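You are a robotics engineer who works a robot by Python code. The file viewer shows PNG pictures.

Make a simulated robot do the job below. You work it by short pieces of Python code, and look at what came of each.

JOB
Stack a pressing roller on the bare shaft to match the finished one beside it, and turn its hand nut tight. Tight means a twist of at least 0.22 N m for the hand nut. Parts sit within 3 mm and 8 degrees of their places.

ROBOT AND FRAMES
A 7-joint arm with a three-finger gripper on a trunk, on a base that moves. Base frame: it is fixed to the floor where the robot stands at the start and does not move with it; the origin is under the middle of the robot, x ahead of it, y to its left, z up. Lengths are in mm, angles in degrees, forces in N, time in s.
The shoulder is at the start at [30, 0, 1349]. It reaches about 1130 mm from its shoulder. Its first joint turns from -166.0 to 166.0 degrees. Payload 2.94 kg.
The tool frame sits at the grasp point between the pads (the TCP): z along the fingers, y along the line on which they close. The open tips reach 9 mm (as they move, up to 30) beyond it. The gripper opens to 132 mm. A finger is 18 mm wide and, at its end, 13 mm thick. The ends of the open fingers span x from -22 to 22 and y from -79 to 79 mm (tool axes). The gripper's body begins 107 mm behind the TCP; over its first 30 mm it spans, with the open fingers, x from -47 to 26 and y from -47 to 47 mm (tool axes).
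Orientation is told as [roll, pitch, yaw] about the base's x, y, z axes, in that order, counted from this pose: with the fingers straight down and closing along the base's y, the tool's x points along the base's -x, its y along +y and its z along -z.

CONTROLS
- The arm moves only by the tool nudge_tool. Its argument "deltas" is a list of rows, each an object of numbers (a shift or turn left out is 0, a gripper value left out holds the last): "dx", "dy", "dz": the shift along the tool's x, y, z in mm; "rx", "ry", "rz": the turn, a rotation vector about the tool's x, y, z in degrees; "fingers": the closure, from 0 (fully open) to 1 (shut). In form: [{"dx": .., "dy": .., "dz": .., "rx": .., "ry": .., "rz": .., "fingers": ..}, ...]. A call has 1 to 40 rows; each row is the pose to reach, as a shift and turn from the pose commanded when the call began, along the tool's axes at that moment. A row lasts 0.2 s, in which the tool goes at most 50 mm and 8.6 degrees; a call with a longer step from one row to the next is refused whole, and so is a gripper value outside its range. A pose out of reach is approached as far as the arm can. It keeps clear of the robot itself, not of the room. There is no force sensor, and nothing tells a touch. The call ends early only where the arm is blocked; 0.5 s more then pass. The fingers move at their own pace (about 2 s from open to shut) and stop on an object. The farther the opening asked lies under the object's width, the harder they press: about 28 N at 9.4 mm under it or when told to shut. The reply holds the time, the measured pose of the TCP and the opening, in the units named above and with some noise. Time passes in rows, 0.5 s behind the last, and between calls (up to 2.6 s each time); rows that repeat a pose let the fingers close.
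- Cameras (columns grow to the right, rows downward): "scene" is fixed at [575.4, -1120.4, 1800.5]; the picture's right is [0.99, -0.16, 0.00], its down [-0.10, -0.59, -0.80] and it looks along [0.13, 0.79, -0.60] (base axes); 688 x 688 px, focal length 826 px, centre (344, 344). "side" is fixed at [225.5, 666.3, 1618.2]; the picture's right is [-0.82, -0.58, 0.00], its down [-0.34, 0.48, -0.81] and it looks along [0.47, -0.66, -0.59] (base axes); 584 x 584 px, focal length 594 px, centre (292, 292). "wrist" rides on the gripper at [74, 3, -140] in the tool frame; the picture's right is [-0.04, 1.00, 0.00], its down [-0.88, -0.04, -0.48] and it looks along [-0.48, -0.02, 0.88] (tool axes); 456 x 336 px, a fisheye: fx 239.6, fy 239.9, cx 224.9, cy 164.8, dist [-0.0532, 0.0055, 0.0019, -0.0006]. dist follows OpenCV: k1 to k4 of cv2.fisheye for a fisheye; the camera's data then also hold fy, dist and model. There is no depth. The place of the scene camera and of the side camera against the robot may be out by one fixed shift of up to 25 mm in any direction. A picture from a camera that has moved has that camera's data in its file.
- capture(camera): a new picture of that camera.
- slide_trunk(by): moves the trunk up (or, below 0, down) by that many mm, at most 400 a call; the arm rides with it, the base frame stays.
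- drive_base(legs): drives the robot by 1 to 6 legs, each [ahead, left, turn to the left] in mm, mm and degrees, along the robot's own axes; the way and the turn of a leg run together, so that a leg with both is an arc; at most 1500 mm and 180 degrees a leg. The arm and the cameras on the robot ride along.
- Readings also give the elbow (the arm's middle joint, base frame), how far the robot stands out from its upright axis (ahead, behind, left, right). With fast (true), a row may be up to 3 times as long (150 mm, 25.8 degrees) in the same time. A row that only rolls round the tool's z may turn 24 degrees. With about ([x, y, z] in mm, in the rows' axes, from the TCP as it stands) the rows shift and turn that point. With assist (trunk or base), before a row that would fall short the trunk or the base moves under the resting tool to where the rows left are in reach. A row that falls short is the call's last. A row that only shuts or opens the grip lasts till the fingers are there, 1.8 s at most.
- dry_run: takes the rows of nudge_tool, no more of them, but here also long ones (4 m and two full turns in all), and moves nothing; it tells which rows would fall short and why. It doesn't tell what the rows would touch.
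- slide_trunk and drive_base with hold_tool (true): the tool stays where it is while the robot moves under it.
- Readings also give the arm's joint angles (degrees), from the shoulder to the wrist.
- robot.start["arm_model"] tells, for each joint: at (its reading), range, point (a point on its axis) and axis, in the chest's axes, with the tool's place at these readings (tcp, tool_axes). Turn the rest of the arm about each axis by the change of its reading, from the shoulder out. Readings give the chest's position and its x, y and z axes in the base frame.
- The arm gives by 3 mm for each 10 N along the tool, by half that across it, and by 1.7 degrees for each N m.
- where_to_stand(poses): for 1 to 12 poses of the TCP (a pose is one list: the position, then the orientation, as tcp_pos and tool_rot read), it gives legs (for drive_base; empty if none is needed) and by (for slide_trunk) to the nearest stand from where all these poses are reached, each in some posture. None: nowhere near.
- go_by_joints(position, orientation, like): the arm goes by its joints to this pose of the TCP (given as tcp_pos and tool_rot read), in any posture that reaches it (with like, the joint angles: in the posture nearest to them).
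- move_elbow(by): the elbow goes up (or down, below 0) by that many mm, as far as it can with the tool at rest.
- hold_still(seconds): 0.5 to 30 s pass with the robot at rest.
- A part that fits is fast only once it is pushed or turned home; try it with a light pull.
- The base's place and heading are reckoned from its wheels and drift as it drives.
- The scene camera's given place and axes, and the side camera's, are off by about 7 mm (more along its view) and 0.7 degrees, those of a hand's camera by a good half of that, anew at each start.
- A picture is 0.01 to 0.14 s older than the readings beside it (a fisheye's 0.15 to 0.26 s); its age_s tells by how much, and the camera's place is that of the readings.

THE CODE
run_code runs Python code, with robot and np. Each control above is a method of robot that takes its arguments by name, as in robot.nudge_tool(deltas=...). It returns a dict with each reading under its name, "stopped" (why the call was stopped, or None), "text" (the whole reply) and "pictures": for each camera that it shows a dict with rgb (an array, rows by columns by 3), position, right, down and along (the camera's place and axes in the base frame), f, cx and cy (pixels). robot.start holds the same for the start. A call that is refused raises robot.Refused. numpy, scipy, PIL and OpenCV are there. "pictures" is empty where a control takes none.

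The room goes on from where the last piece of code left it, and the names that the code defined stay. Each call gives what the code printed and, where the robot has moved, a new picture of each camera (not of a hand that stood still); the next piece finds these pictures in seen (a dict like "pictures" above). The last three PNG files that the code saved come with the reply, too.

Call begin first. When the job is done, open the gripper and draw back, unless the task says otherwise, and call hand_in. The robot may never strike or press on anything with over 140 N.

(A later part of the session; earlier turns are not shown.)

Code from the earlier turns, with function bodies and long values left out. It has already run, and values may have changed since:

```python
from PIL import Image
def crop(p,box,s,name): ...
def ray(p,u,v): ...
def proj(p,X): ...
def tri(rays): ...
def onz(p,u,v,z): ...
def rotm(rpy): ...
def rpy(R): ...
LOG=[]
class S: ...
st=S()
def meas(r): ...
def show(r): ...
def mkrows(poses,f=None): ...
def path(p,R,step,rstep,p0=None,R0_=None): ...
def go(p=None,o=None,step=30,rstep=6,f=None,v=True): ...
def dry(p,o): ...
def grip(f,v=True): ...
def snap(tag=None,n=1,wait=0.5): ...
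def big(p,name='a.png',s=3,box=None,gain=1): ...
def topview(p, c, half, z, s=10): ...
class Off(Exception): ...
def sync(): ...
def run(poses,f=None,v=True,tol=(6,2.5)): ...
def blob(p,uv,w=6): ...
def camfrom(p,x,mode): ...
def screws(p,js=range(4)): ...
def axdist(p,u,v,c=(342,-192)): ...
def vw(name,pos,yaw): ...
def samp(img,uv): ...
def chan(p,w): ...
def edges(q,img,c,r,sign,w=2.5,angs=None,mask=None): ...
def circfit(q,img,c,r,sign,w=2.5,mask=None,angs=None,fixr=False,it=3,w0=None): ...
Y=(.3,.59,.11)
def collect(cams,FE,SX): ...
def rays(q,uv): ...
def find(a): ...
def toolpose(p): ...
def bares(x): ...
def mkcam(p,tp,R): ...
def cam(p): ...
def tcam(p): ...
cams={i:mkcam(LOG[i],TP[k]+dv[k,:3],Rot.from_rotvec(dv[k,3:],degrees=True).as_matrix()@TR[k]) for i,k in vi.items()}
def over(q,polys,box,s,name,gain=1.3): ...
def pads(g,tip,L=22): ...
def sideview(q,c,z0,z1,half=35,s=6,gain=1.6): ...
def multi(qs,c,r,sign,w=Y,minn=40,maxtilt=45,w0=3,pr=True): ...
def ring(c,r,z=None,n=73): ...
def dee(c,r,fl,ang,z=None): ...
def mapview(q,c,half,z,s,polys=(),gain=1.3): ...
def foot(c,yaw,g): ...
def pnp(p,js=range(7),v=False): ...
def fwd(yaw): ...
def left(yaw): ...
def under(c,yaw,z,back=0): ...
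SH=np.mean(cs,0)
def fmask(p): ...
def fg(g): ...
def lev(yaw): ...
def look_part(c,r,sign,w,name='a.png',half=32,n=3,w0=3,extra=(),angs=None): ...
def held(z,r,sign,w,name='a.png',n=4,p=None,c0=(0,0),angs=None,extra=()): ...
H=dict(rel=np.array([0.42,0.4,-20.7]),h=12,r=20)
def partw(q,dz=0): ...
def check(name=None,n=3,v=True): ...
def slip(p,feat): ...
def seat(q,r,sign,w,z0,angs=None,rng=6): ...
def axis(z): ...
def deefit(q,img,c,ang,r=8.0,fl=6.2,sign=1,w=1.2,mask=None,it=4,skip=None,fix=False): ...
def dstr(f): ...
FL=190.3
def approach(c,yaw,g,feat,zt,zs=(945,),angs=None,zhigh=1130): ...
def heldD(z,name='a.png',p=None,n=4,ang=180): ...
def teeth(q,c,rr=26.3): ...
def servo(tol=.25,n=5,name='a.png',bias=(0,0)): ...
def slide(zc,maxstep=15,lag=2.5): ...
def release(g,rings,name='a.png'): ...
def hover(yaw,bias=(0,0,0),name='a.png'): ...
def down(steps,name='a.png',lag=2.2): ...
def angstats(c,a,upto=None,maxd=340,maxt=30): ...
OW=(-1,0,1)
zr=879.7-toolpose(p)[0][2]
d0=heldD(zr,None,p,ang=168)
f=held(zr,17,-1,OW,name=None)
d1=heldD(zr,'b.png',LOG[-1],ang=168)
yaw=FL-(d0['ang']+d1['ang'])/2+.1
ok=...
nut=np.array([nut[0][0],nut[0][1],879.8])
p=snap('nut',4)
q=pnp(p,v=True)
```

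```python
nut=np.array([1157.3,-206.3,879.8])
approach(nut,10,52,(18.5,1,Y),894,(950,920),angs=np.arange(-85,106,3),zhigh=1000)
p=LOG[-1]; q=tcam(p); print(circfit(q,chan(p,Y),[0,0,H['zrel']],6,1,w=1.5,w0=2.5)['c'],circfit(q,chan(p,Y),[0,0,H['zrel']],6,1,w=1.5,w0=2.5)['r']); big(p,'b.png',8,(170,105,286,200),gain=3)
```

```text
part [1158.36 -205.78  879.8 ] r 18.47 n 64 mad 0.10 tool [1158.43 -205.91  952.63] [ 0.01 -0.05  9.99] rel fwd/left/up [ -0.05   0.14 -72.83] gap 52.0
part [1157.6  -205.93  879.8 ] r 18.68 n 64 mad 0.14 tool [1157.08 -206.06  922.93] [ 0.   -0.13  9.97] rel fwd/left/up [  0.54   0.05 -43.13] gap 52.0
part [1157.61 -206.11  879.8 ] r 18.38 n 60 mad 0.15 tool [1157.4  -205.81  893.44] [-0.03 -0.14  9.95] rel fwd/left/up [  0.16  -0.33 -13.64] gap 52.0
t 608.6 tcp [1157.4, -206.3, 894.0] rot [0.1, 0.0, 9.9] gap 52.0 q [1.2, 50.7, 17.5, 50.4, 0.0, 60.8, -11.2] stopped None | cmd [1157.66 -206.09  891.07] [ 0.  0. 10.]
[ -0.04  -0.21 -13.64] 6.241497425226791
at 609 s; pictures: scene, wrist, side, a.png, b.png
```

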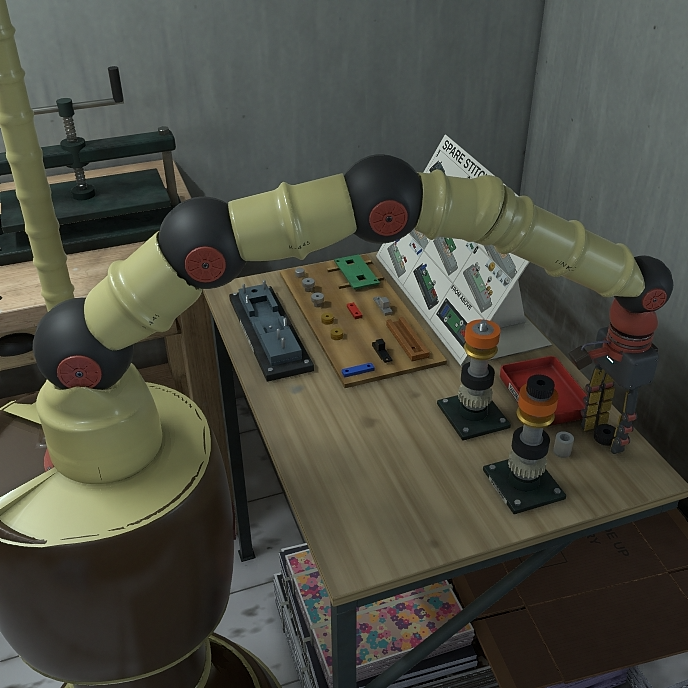

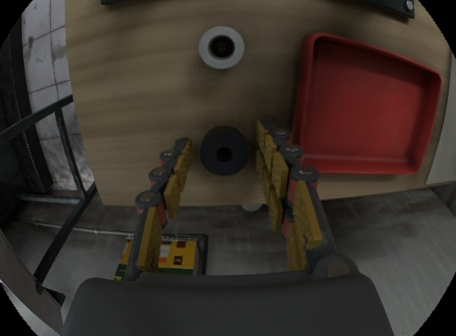

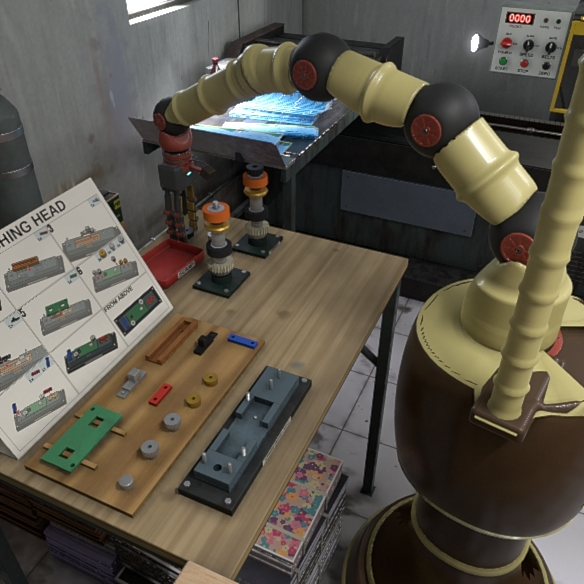

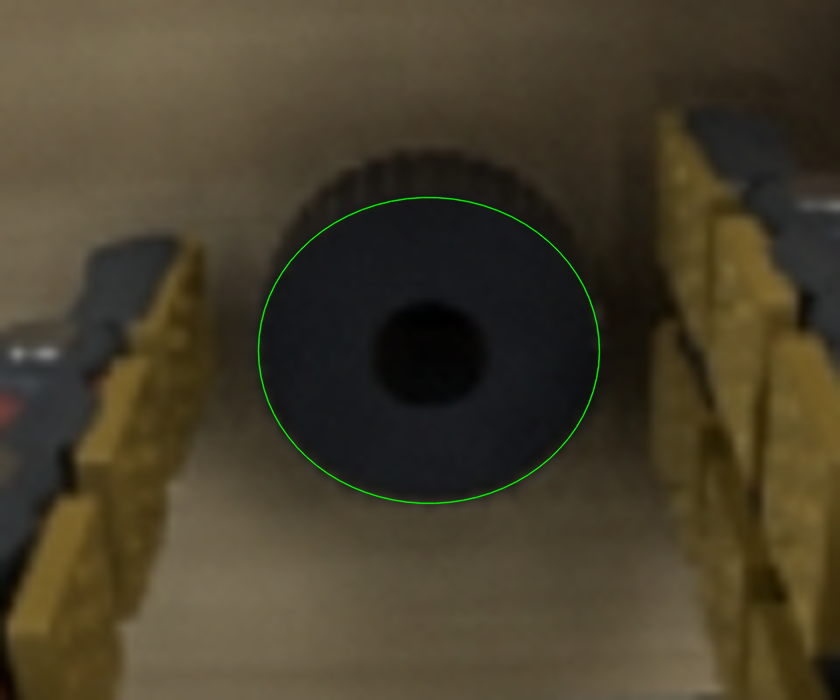

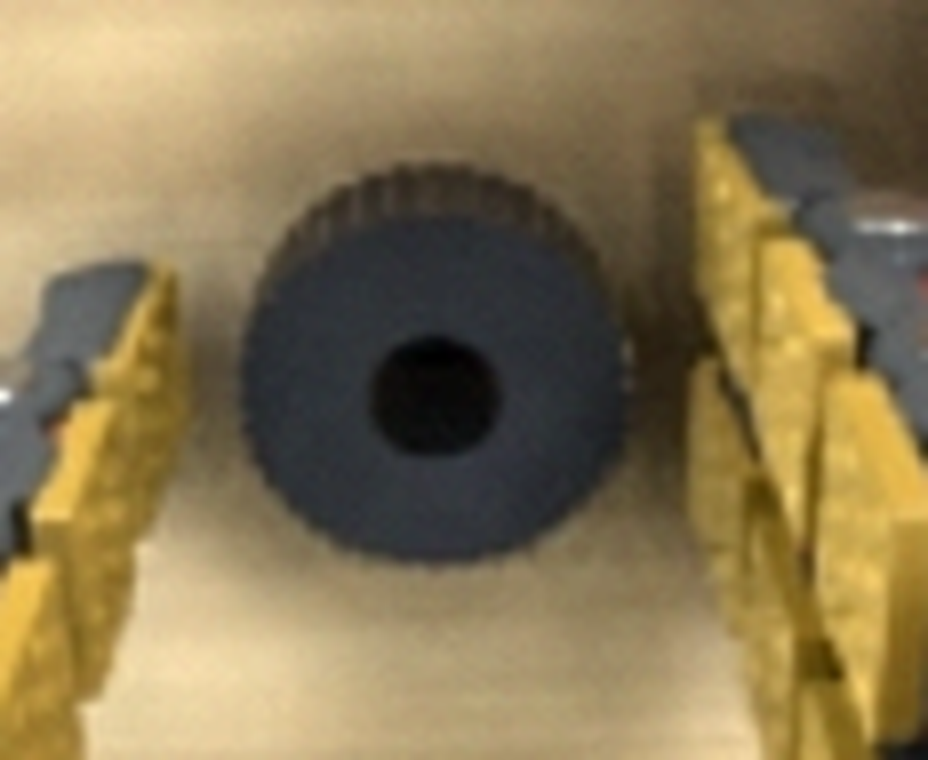

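```python
grip(fg(26)); p=snap('held',6); zr=879.8-toolpose(p)[0][2]; f0=held(zr,6.25,1,Y,name=None,p=p); held(zr,18.4,1,Y,name=None,p=p,angs=np.arange(-60,61,3))
go(st.p+[0,0,30],step=8); f=held(zr,6.25,1,Y,name=None,n=6)
assert 34<LOG[-1]['gap']<39
H.update(rel=f0['c'].copy(),h=20,feat=(6.25,1,Y))
go(st.p*[1,1,0]+[0,0,1050],step=20,v=False); go([1120,-180,1140],step=20,v=False)
e,q=hover(10); f=held(zr,6.25,1,Y,name=None,p=LOG[-1])
```

```text
t 609.5 tcp [1157.7, -206.4, 894.2] rot [0.0, 0.0, 9.9] gap 37.0 q [1.2, 50.9, 17.4, 50.3, 0.0, 61.0, -11.2] stopped None | cmd [1157.66 -206.09  891.07] [ 0.  0. 10.]
held [ -0.26   0.54 -13.87] r 6.28 n 72 mad 0.14 gap 37.0
held [ -0.31   0.77 -13.87] r 18.56 n 41 mad 0.10 gap 37.0
t 611.2 tcp [1157.4, -206.4, 922.9] rot [-0.2, 0.0, 10.1] gap 37.0 q [1.2, 49.2, 16.6, 50.6, 0.0, 63.2, -11.2] stopped None | cmd [1157.66 -206.09  921.07] [ 0.  0. 10.]
held [  0.61   0.44 -13.87] r 5.61 n 69 mad 0.19 gap 37.0
bottom at [ 963.51 -111.52 1062.95] err [ 0.2  -0.93] nscr 6 tool [ 963.78 -111.92 1096.83] [-0.17 -0.12  9.96] cmd [ 963.66 -111.08 1093.87] gap 37.0
held [ -0.13   0.58 -13.87] r 4.69 n 58 mad 0.20 gap 37.0
at 621 s; pictures: scene, wrist, side, a.png
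```

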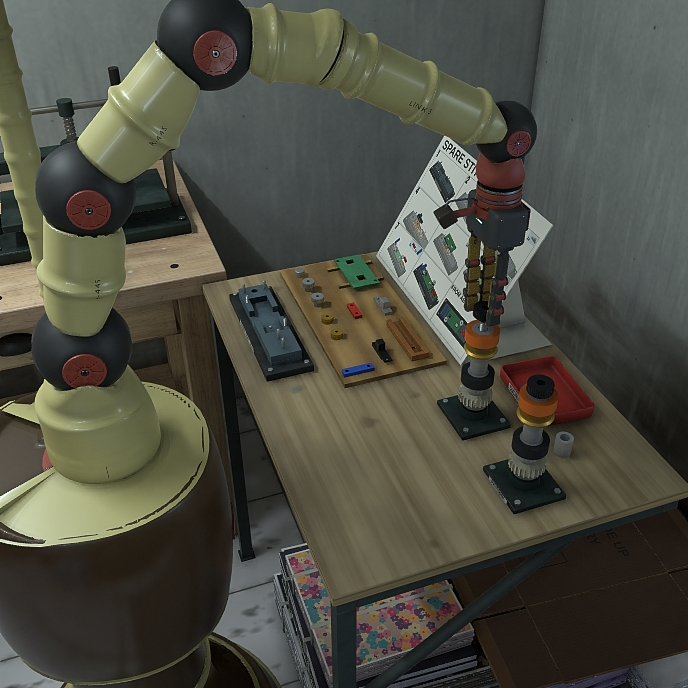

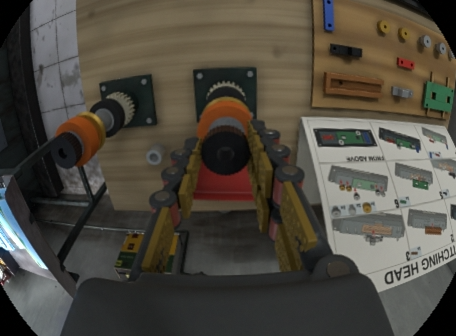

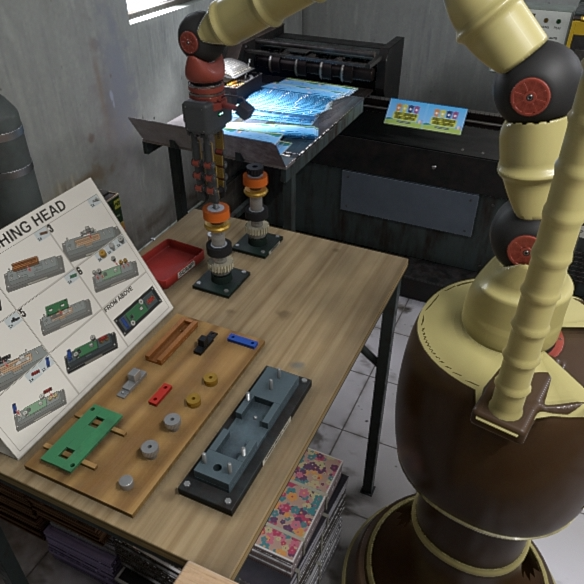

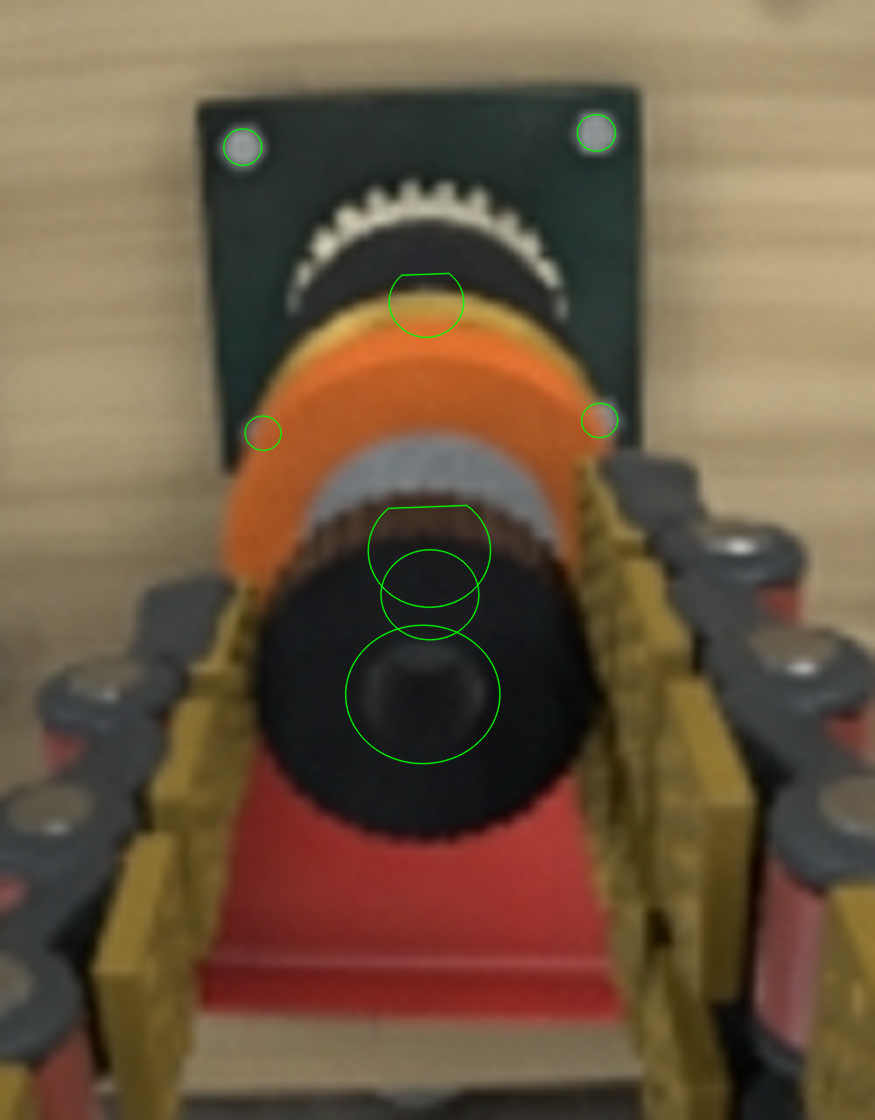

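```python
def slip(p,feat):
    r,sg,w=feat[:3]; f=circfit(tcam(p),chan(p,w),H['rel'],r,sg,w=1.5,w0=2.5,mask=fmask(p),it=3,angs=feat[3] if len(feat)>3 else None,fixr=len(feat)>3)
    return (f['c']-H['rel'])[:2],f['r']
H['feat']=(18.5,1,(.6,.3,.1),np.arange(-55,56,3)); print(slip(LOG[-1],H['feat']))
CB=np.zeros(3)
def nutpose(yaw,z): return (SH*[1,1,0]-lev(yaw)@(H['rel']*[1,1,0])+CB+[0,0,z],rotm([0,0,yaw]))
def turn(y0,y1,z0,z1,rstep=8,f=None,v=False,tol=(8,4)):
    n=max(1,int(np.ceil(abs(y1-y0)/rstep))); ps=[nutpose(y0+(y1-y0)*k/n,z0+(z1-z0)*k/n) for k in range(1,n+1)]
    m=max(1,int(150//rstep))
    for i in range(0,n,m): r=run(ps[i:i+m],f,v,tol)
    return r
z=st.p[2]
for y0,y1 in ((10,55),(55,100),(100,140)):
    turn(y0,y1,z,z); e,q=check('a.png'); print(st.r['joint angles'],slip(LOG[-1],H['feat']))
```

```text
(array([-0.2 ,  0.18]), 18.5)
bottom at [ 963.06 -110.97 1062.29] err [-0.25 -0.39] nscr 5 tool [ 963.64 -111.12 1096.16] [ 0.03 -0.07 54.87] cmd [ 963.91 -110.68 1093.87] gap 37.0
[-7.5, 11.7, 22.9, 83.0, 0.1, 62.1, -47.4] (array([-0.17,  0.08]), 18.5)
bottom at [ 962.23 -110.18 1061.31] err [-1.08  0.4 ] nscr 4 tool [ 962.58 -109.94 1095.18] [ -0.27  -0.13 100.03] cmd [ 963.81 -110.24 1093.87] gap 37.0
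[-7.6, 11.5, 23.0, 83.2, 0.2, 61.9, -92.5] (array([-0.17,  0.24]), 18.5)
bottom at [ 962.29 -110.26 1060.85] err [-1.03  0.32] nscr 5 tool [ 962.41 -109.87 1094.72] [ -0.28  -0.16 139.81] cmd [ 963.47 -110.   1093.87] gap 37.0
[-7.6, 11.5, 23.1, 83.2, 0.4, 61.8, -132.5] (array([-0.14,  0.17]), 18.5)
at 627 s; pictures: scene, wrist, side, a.png
```

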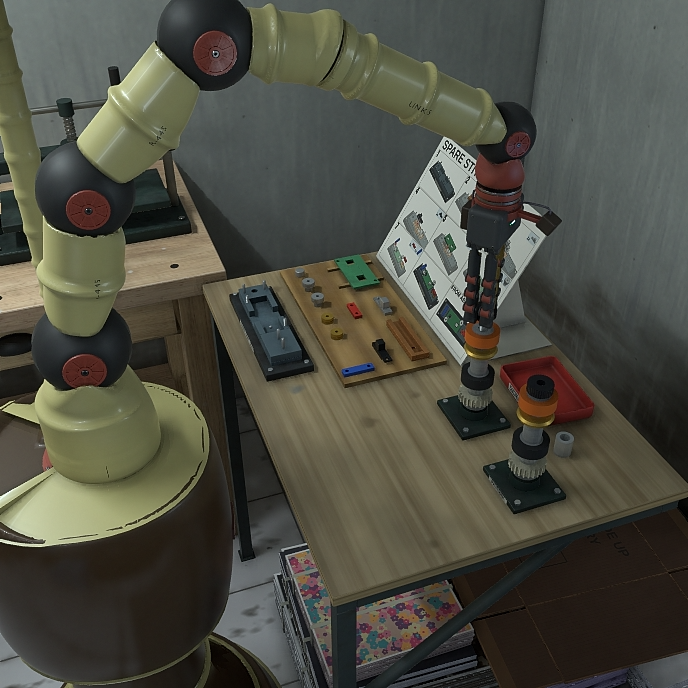

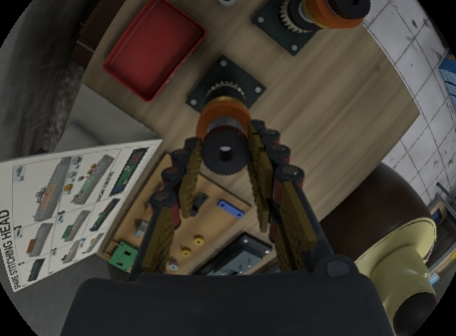

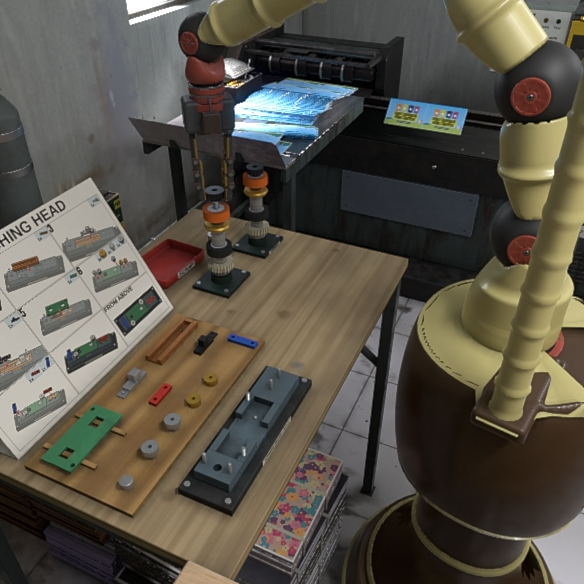

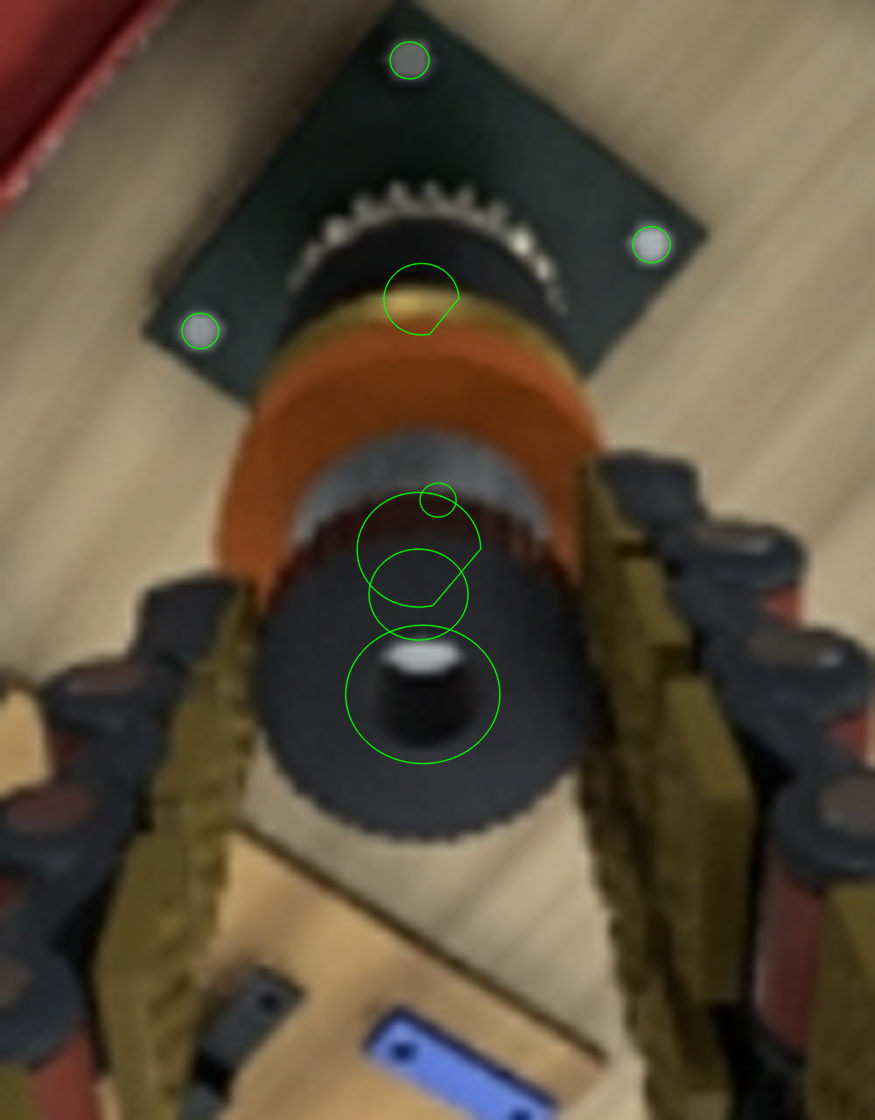

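```python
CB=np.array([.6,-.2,0]); run([nutpose(140,st.p[2]-2)],v=False); e,q=check()
ok=down([2,2,2,2,2,2],lag=1.6)
```

```text
bottom at [ 963.03 -110.95 1058.78] err [-0.29 -0.37] nscr 5 tool [ 963.11 -110.57 1092.66] [ -0.35  -0.13 139.82] cmd [ 964.07 -110.2  1091.87] gap 37.0
bottom z 1058.2 err [-0.17  0.07] lag 0.7 slip [-0.13  0.16] r 18.50 rot [ -0.3   -0.1  139.83] gap 37.0 n 5
bottom z 1055.9 err [-0.17 -0.26] lag 0.4 slip [-0.15  0.19] r 18.50 rot [ -0.31  -0.11 139.84] gap 37.0 n 5
bottom z 1053.6 err [-0.37 -0.29] lag 0.1 slip [-0.14  0.18] r 18.50 rot [ -0.3   -0.24 139.85] gap 37.0 n 5
bottom z 1052.5 err [-0.3  -0.15] lag 1.0 slip [-0.1   0.18] r 18.50 rot [ -0.26  -0.16 139.87] gap 37.0 n 5
bottom z 1050.1 err [-0.4  -0.25] lag 0.6 slip [-0.11  0.17] r 18.50 rot [ -0.3   -0.21 139.87] gap 37.0 n 5
bottom z 1049.5 err [-0.76  0.02] lag 2.1 slip [-0.14  0.18] r 18.50 rot [ -0.2   -0.19 139.89] gap 37.0 n 5
HELD UP
at 635 s; pictures: scene, wrist, side, a.png
```

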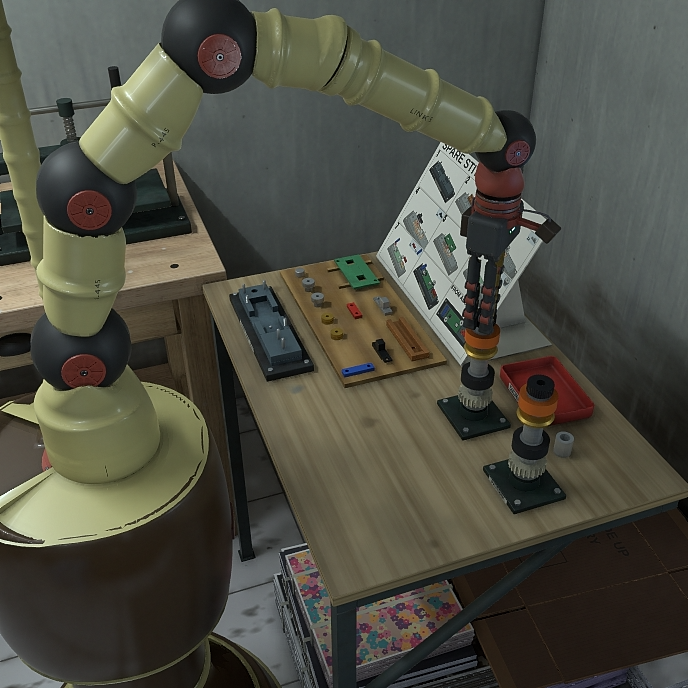

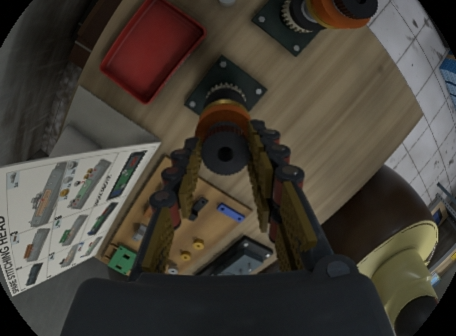

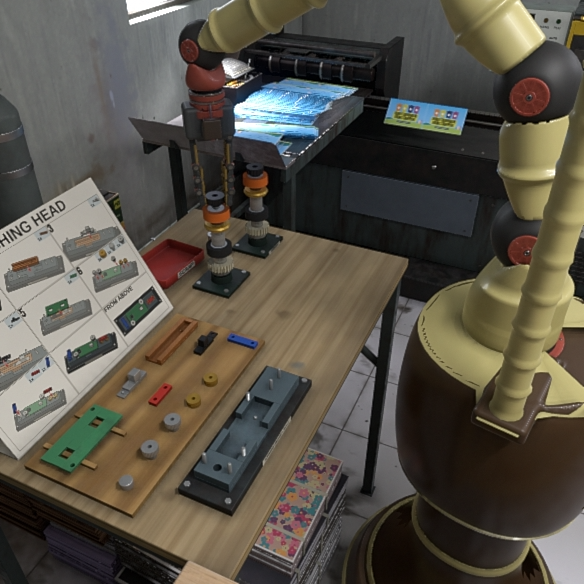

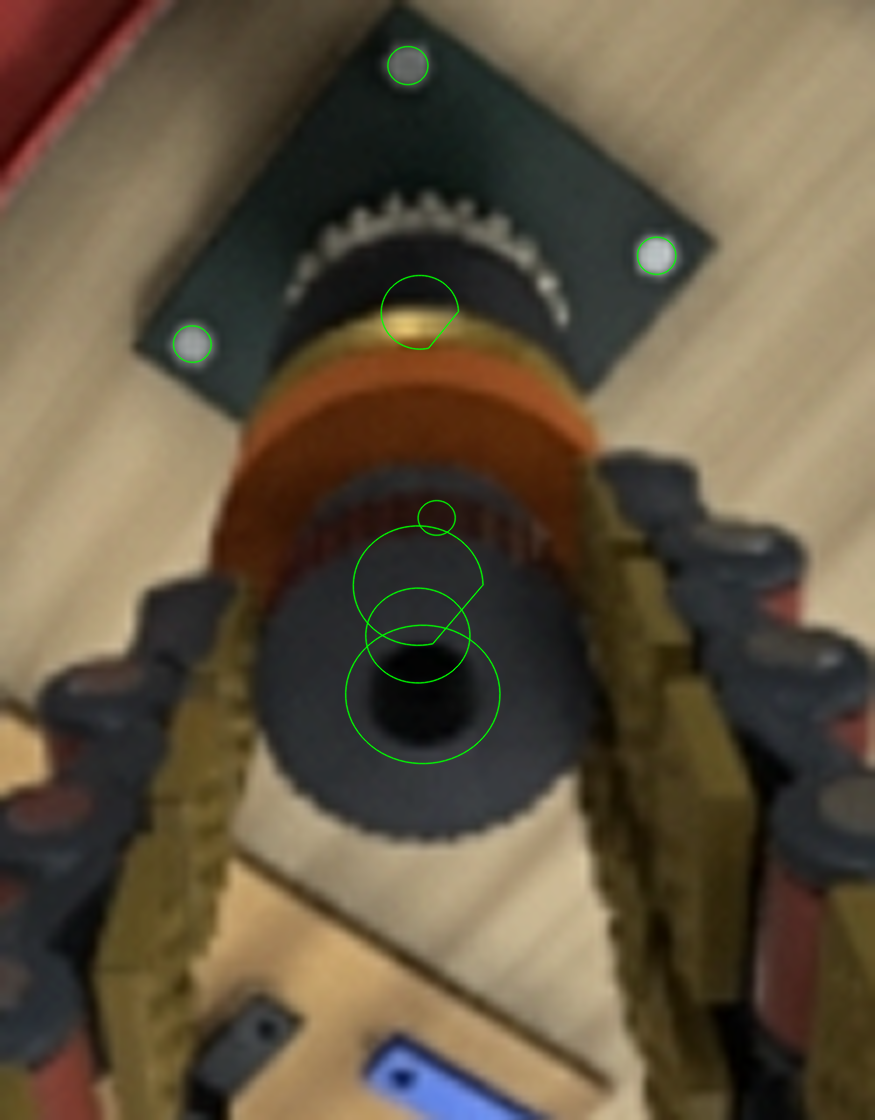

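```python
def ncheck(name='a.png'):
    e,q=check(name,v=False,n=2); s,_=slip(LOG[-1],H['feat'])
    print('yaw cmd %.1f meas %.1f'%(rpy(st.R)[2],rpy(q['tR'])[2]),'bottom %.1f'%partw(q,-20)[2],'cmd-equiv %.1f'%(st.p[2]+1.7+H['rel'][2]-20),'err',e[:2],'slip',s,'tilt',rpy(q['tR'])[:2],'gap',LOG[-1]['gap'],'q7',st.r['joint angles'][6],'n',q.get('nscr'))
    return q
run([nutpose(140,st.p[2]-1)],v=False); ncheck()
y=140
for k in range(4):
    turn(y,y-70,st.p[2],st.p[2]-.35); y-=70; q=ncheck()
```

```text
yaw cmd 140.0 meas 139.9 bottom 1049.4 cmd-equiv 1046.7 err [-0.89  0.08] slip [-0.13  0.17] tilt [-0.19 -0.2 ] gap 37.0 q7 -132.5 n 5
yaw cmd 70.0 meas 70.1 bottom 1049.2 cmd-equiv 1046.4 err [-0.24  0.06] slip [-0.19  0.28] tilt [-0.01 -0.23] gap 37.0 q7 -62.7 n 5
yaw cmd 0.0 meas 0.0 bottom 1048.9 cmd-equiv 1046.0 err [ 0.04 -0.13] slip [-0.1   0.13] tilt [ 0.13 -0.03] gap 37.0 q7 7.2 n 6
yaw cmd -70.0 meas -70.0 bottom 1048.3 cmd-equiv 1045.7 err [-0.12 -0.39] slip [-0.01  0.26] tilt [0.03 0.46] gap 37.0 q7 76.9 n 4
yaw cmd -140.0 meas -140.1 bottom 1048.0 cmd-equiv 1045.3 err [-0.39 -0.44] slip [-0.11  0.15] tilt [-0.03  0.16] gap 37.0 q7 147.4 n 4
at 647 s; pictures: scene, wrist, side, a.png
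```

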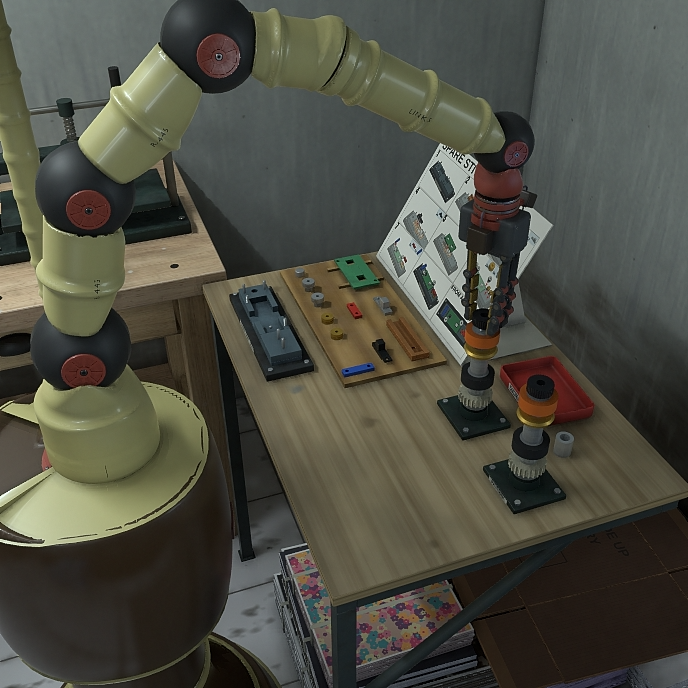

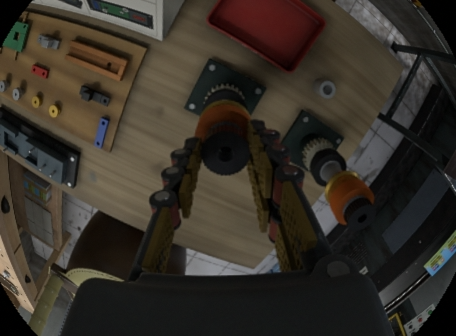

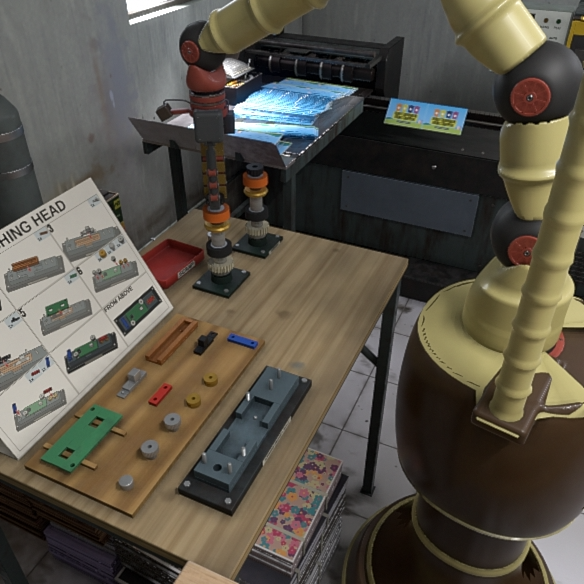

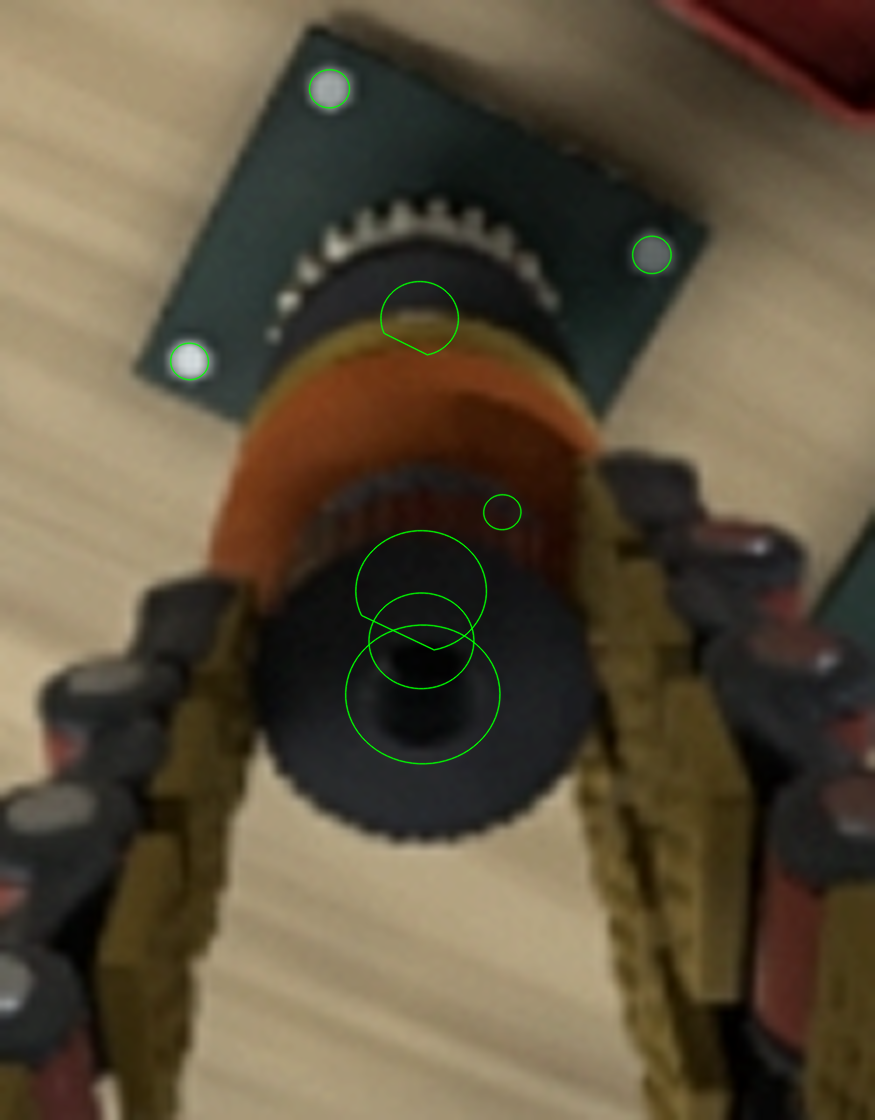

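```python
def zcmd(bottom): return bottom+20-H['rel'][2]-1.7
run([nutpose(-140,zcmd(1049.5)),nutpose(-140,zcmd(1051.5))],v=False); ncheck()
run([nutpose(-140,zcmd(1048))],v=False); ncheck()
grip(fg(52),v=False); ncheck()
turn(-140,140,zcmd(1048),zcmd(1048),rstep=8); ncheck('b.png')
grip(fg(26),v=False); q=ncheck()
```

```text
yaw cmd -140.0 meas -140.1 bottom 1047.8 cmd-equiv 1051.5 err [-0.6  -0.43] slip [-0.13  0.16] tilt [-0.    0.06] gap 37.0 q7 147.5 n 4
yaw cmd -140.0 meas -140.1 bottom 1047.8 cmd-equiv 1048.0 err [-0.56 -0.44] slip [-0.12  0.15] tilt [0.01 0.06] gap 37.0 q7 147.6 n 4
yaw cmd -140.0 meas -140.1 bottom 1048.5 cmd-equiv 1048.0 err [ 0.52 -1.1 ] slip [-0.05 -1.23] tilt [-0.01 -0.09] gap 51.9 q7 147.6 n 4
yaw cmd 140.0 meas 139.8 bottom 1047.8 cmd-equiv 1048.0 err [-0.04 -0.57] slip [0.98 0.03] tilt [-0.01  0.04] gap 51.9 q7 -132.2 n 5
yaw cmd 140.0 meas 139.9 bottom 1048.0 cmd-equiv 1048.0 err [-0.44 -0.61] slip [ 0.19 -0.26] tilt [-0.21 -0.27] gap 36.7 q7 -132.6 n 5
at 660 s; pictures: scene, wrist, side, b.png, a.png
```

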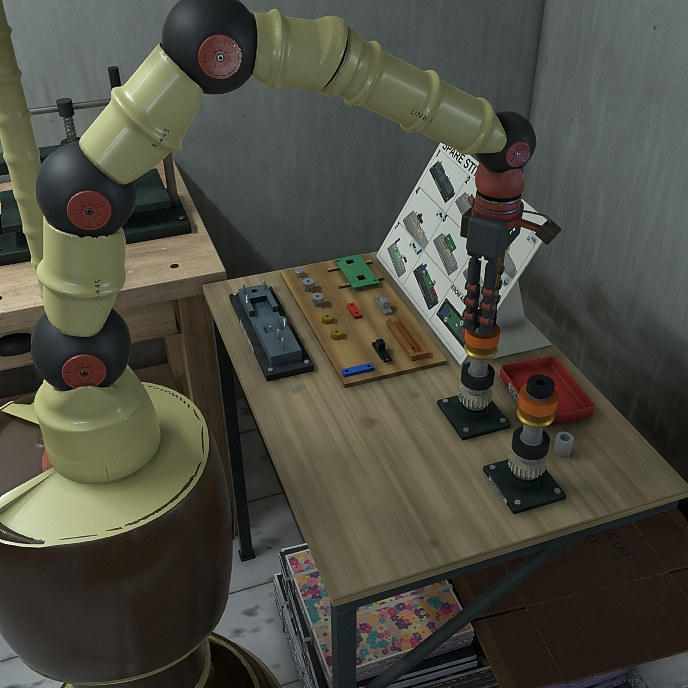

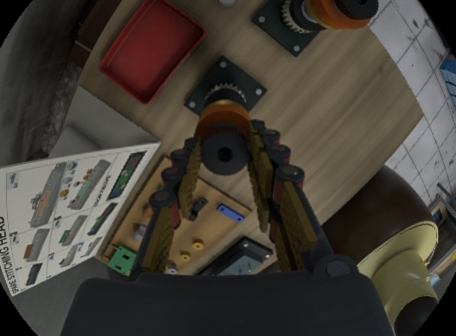

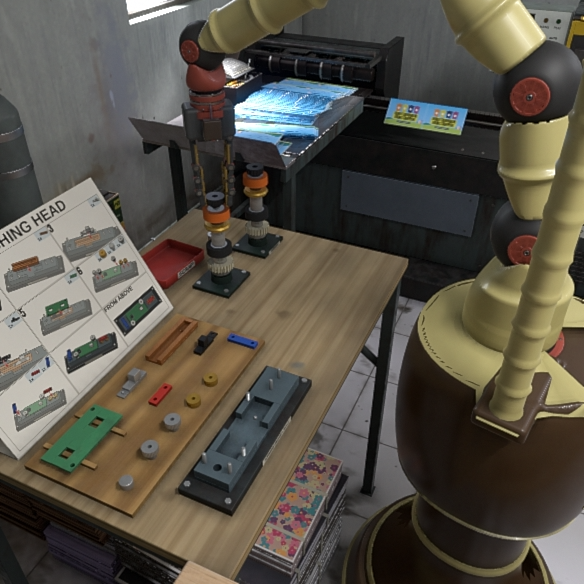

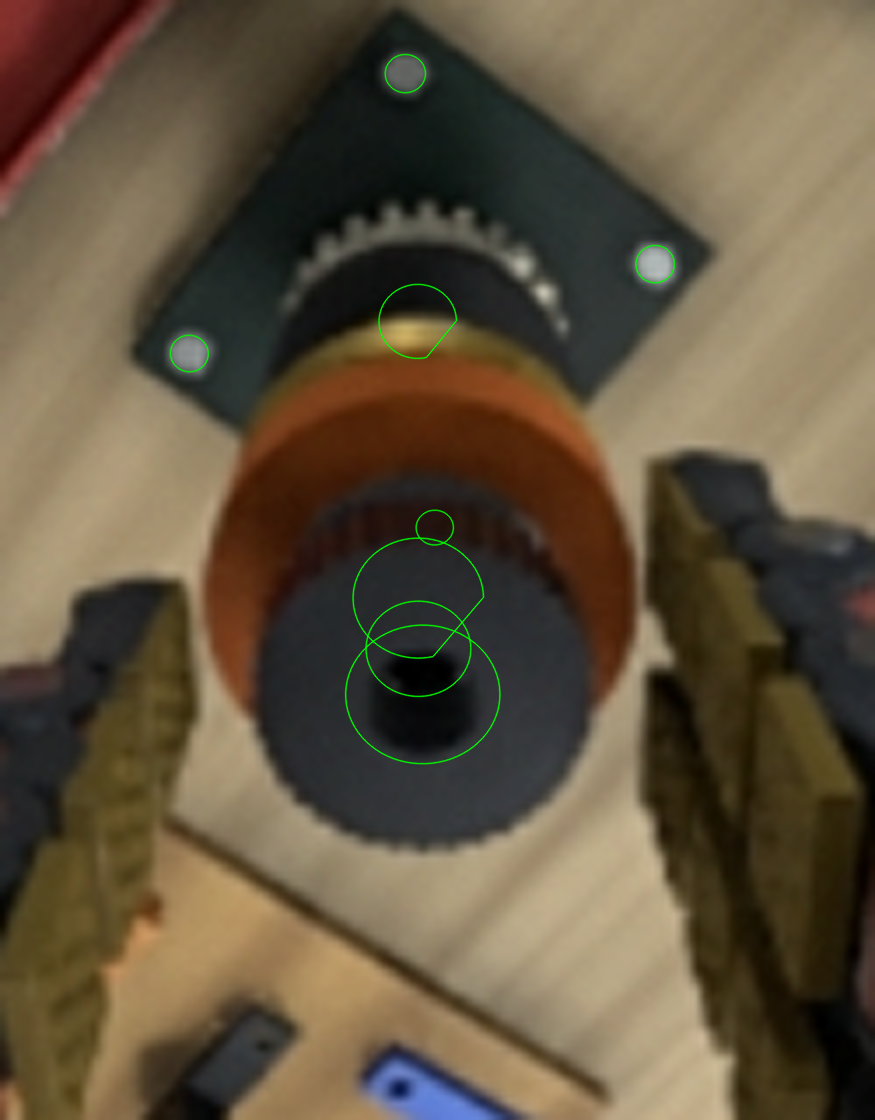

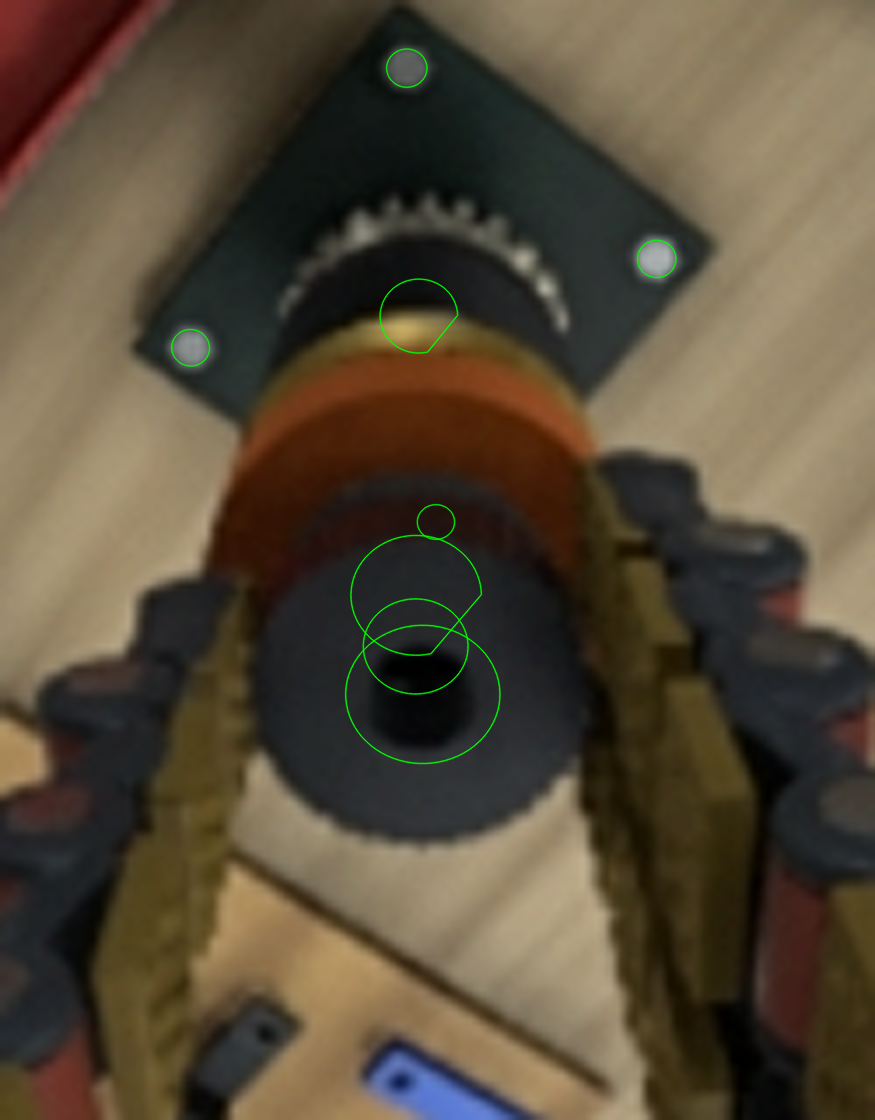

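```python
CB=np.array([.3,0.1,0]); PITCH=1.75; nb=1047.9
def stroke(chunks,y=140,stop=.45):
    global nb
    for d in chunks:
        dz=PITCH*d/360; turn(y,y-d,zcmd(nb),zcmd(nb-dz)); y-=d; nb-=dz; q=ncheck()
        lag=(rpy(q['tR'])[2]-y+180)%360-180
        if lag>stop: print('TWIST LAG',lag); return y,True
    return y,False
def rewind(y,y1=140,g=26):
    grip(fg(52),v=False); turn(y,y1,zcmd(nb),zcmd(nb)); grip(fg(g),v=False); ncheck()
y,t=stroke([70]*4)
if not t: rewind(y); y,t=stroke([70]*4)
print(nb)
```

```text
yaw cmd 70.0 meas 69.8 bottom 1048.4 cmd-equiv 1047.6 err [-0.67 -0.34] slip [-0.03 -0.27] tilt [ 0.01 -0.17] gap 36.7 q7 -62.4 n 5
yaw cmd 0.0 meas 0.0 bottom 1048.0 cmd-equiv 1047.2 err [-0.29  0.23] slip [-0.02 -0.29] tilt [0.05 0.04] gap 36.7 q7 7.4 n 6
yaw cmd -70.0 meas -70.4 bottom 1047.4 cmd-equiv 1046.9 err [ 0.19 -0.21] slip [-0.03 -0.2 ] tilt [0.06 0.15] gap 36.7 q7 77.7 n 4
yaw cmd -140.0 meas -140.0 bottom 1046.8 cmd-equiv 1046.5 err [-0.13 -0.5 ] slip [-0.08 -0.26] tilt [0.06 0.02] gap 36.7 q7 147.6 n 4
yaw cmd 140.0 meas 139.9 bottom 1046.0 cmd-equiv 1046.5 err [-0.62 -0.33] slip [ 0.49 -0.13] tilt [-0.05 -0.1 ] gap 36.8 q7 -132.4 n 5
yaw cmd 70.0 meas 69.6 bottom 1046.5 cmd-equiv 1046.2 err [-0.86 -0.27] slip [ 0.37 -0.11] tilt [-0.05 -0.05] gap 36.8 q7 -62.1 n 5
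yaw cmd 0.0 meas -0.3 bottom 1045.8 cmd-equiv 1045.9 err [-0.6   0.01] slip [ 0.48 -0.12] tilt [ 0.08 -0.17] gap 36.8 q7 7.7 n 6
yaw cmd -70.0 meas -70.1 bottom 1045.4 cmd-equiv 1045.5 err [-0.2   0.25] slip [ 0.53 -0.14] tilt [ 0.06 -0.01] gap 36.8 q7 77.5 n 3
yaw cmd -140.0 meas -140.2 bottom 1045.4 cmd-equiv 1045.2 err [ 0.   -0.13] slip [ 0.52 -0.17] tilt [0.03 0.08] gap 36.8 q7 147.7 n 4
1045.1777777777775
at 692 s; pictures: scene, wrist, side, a.png
```

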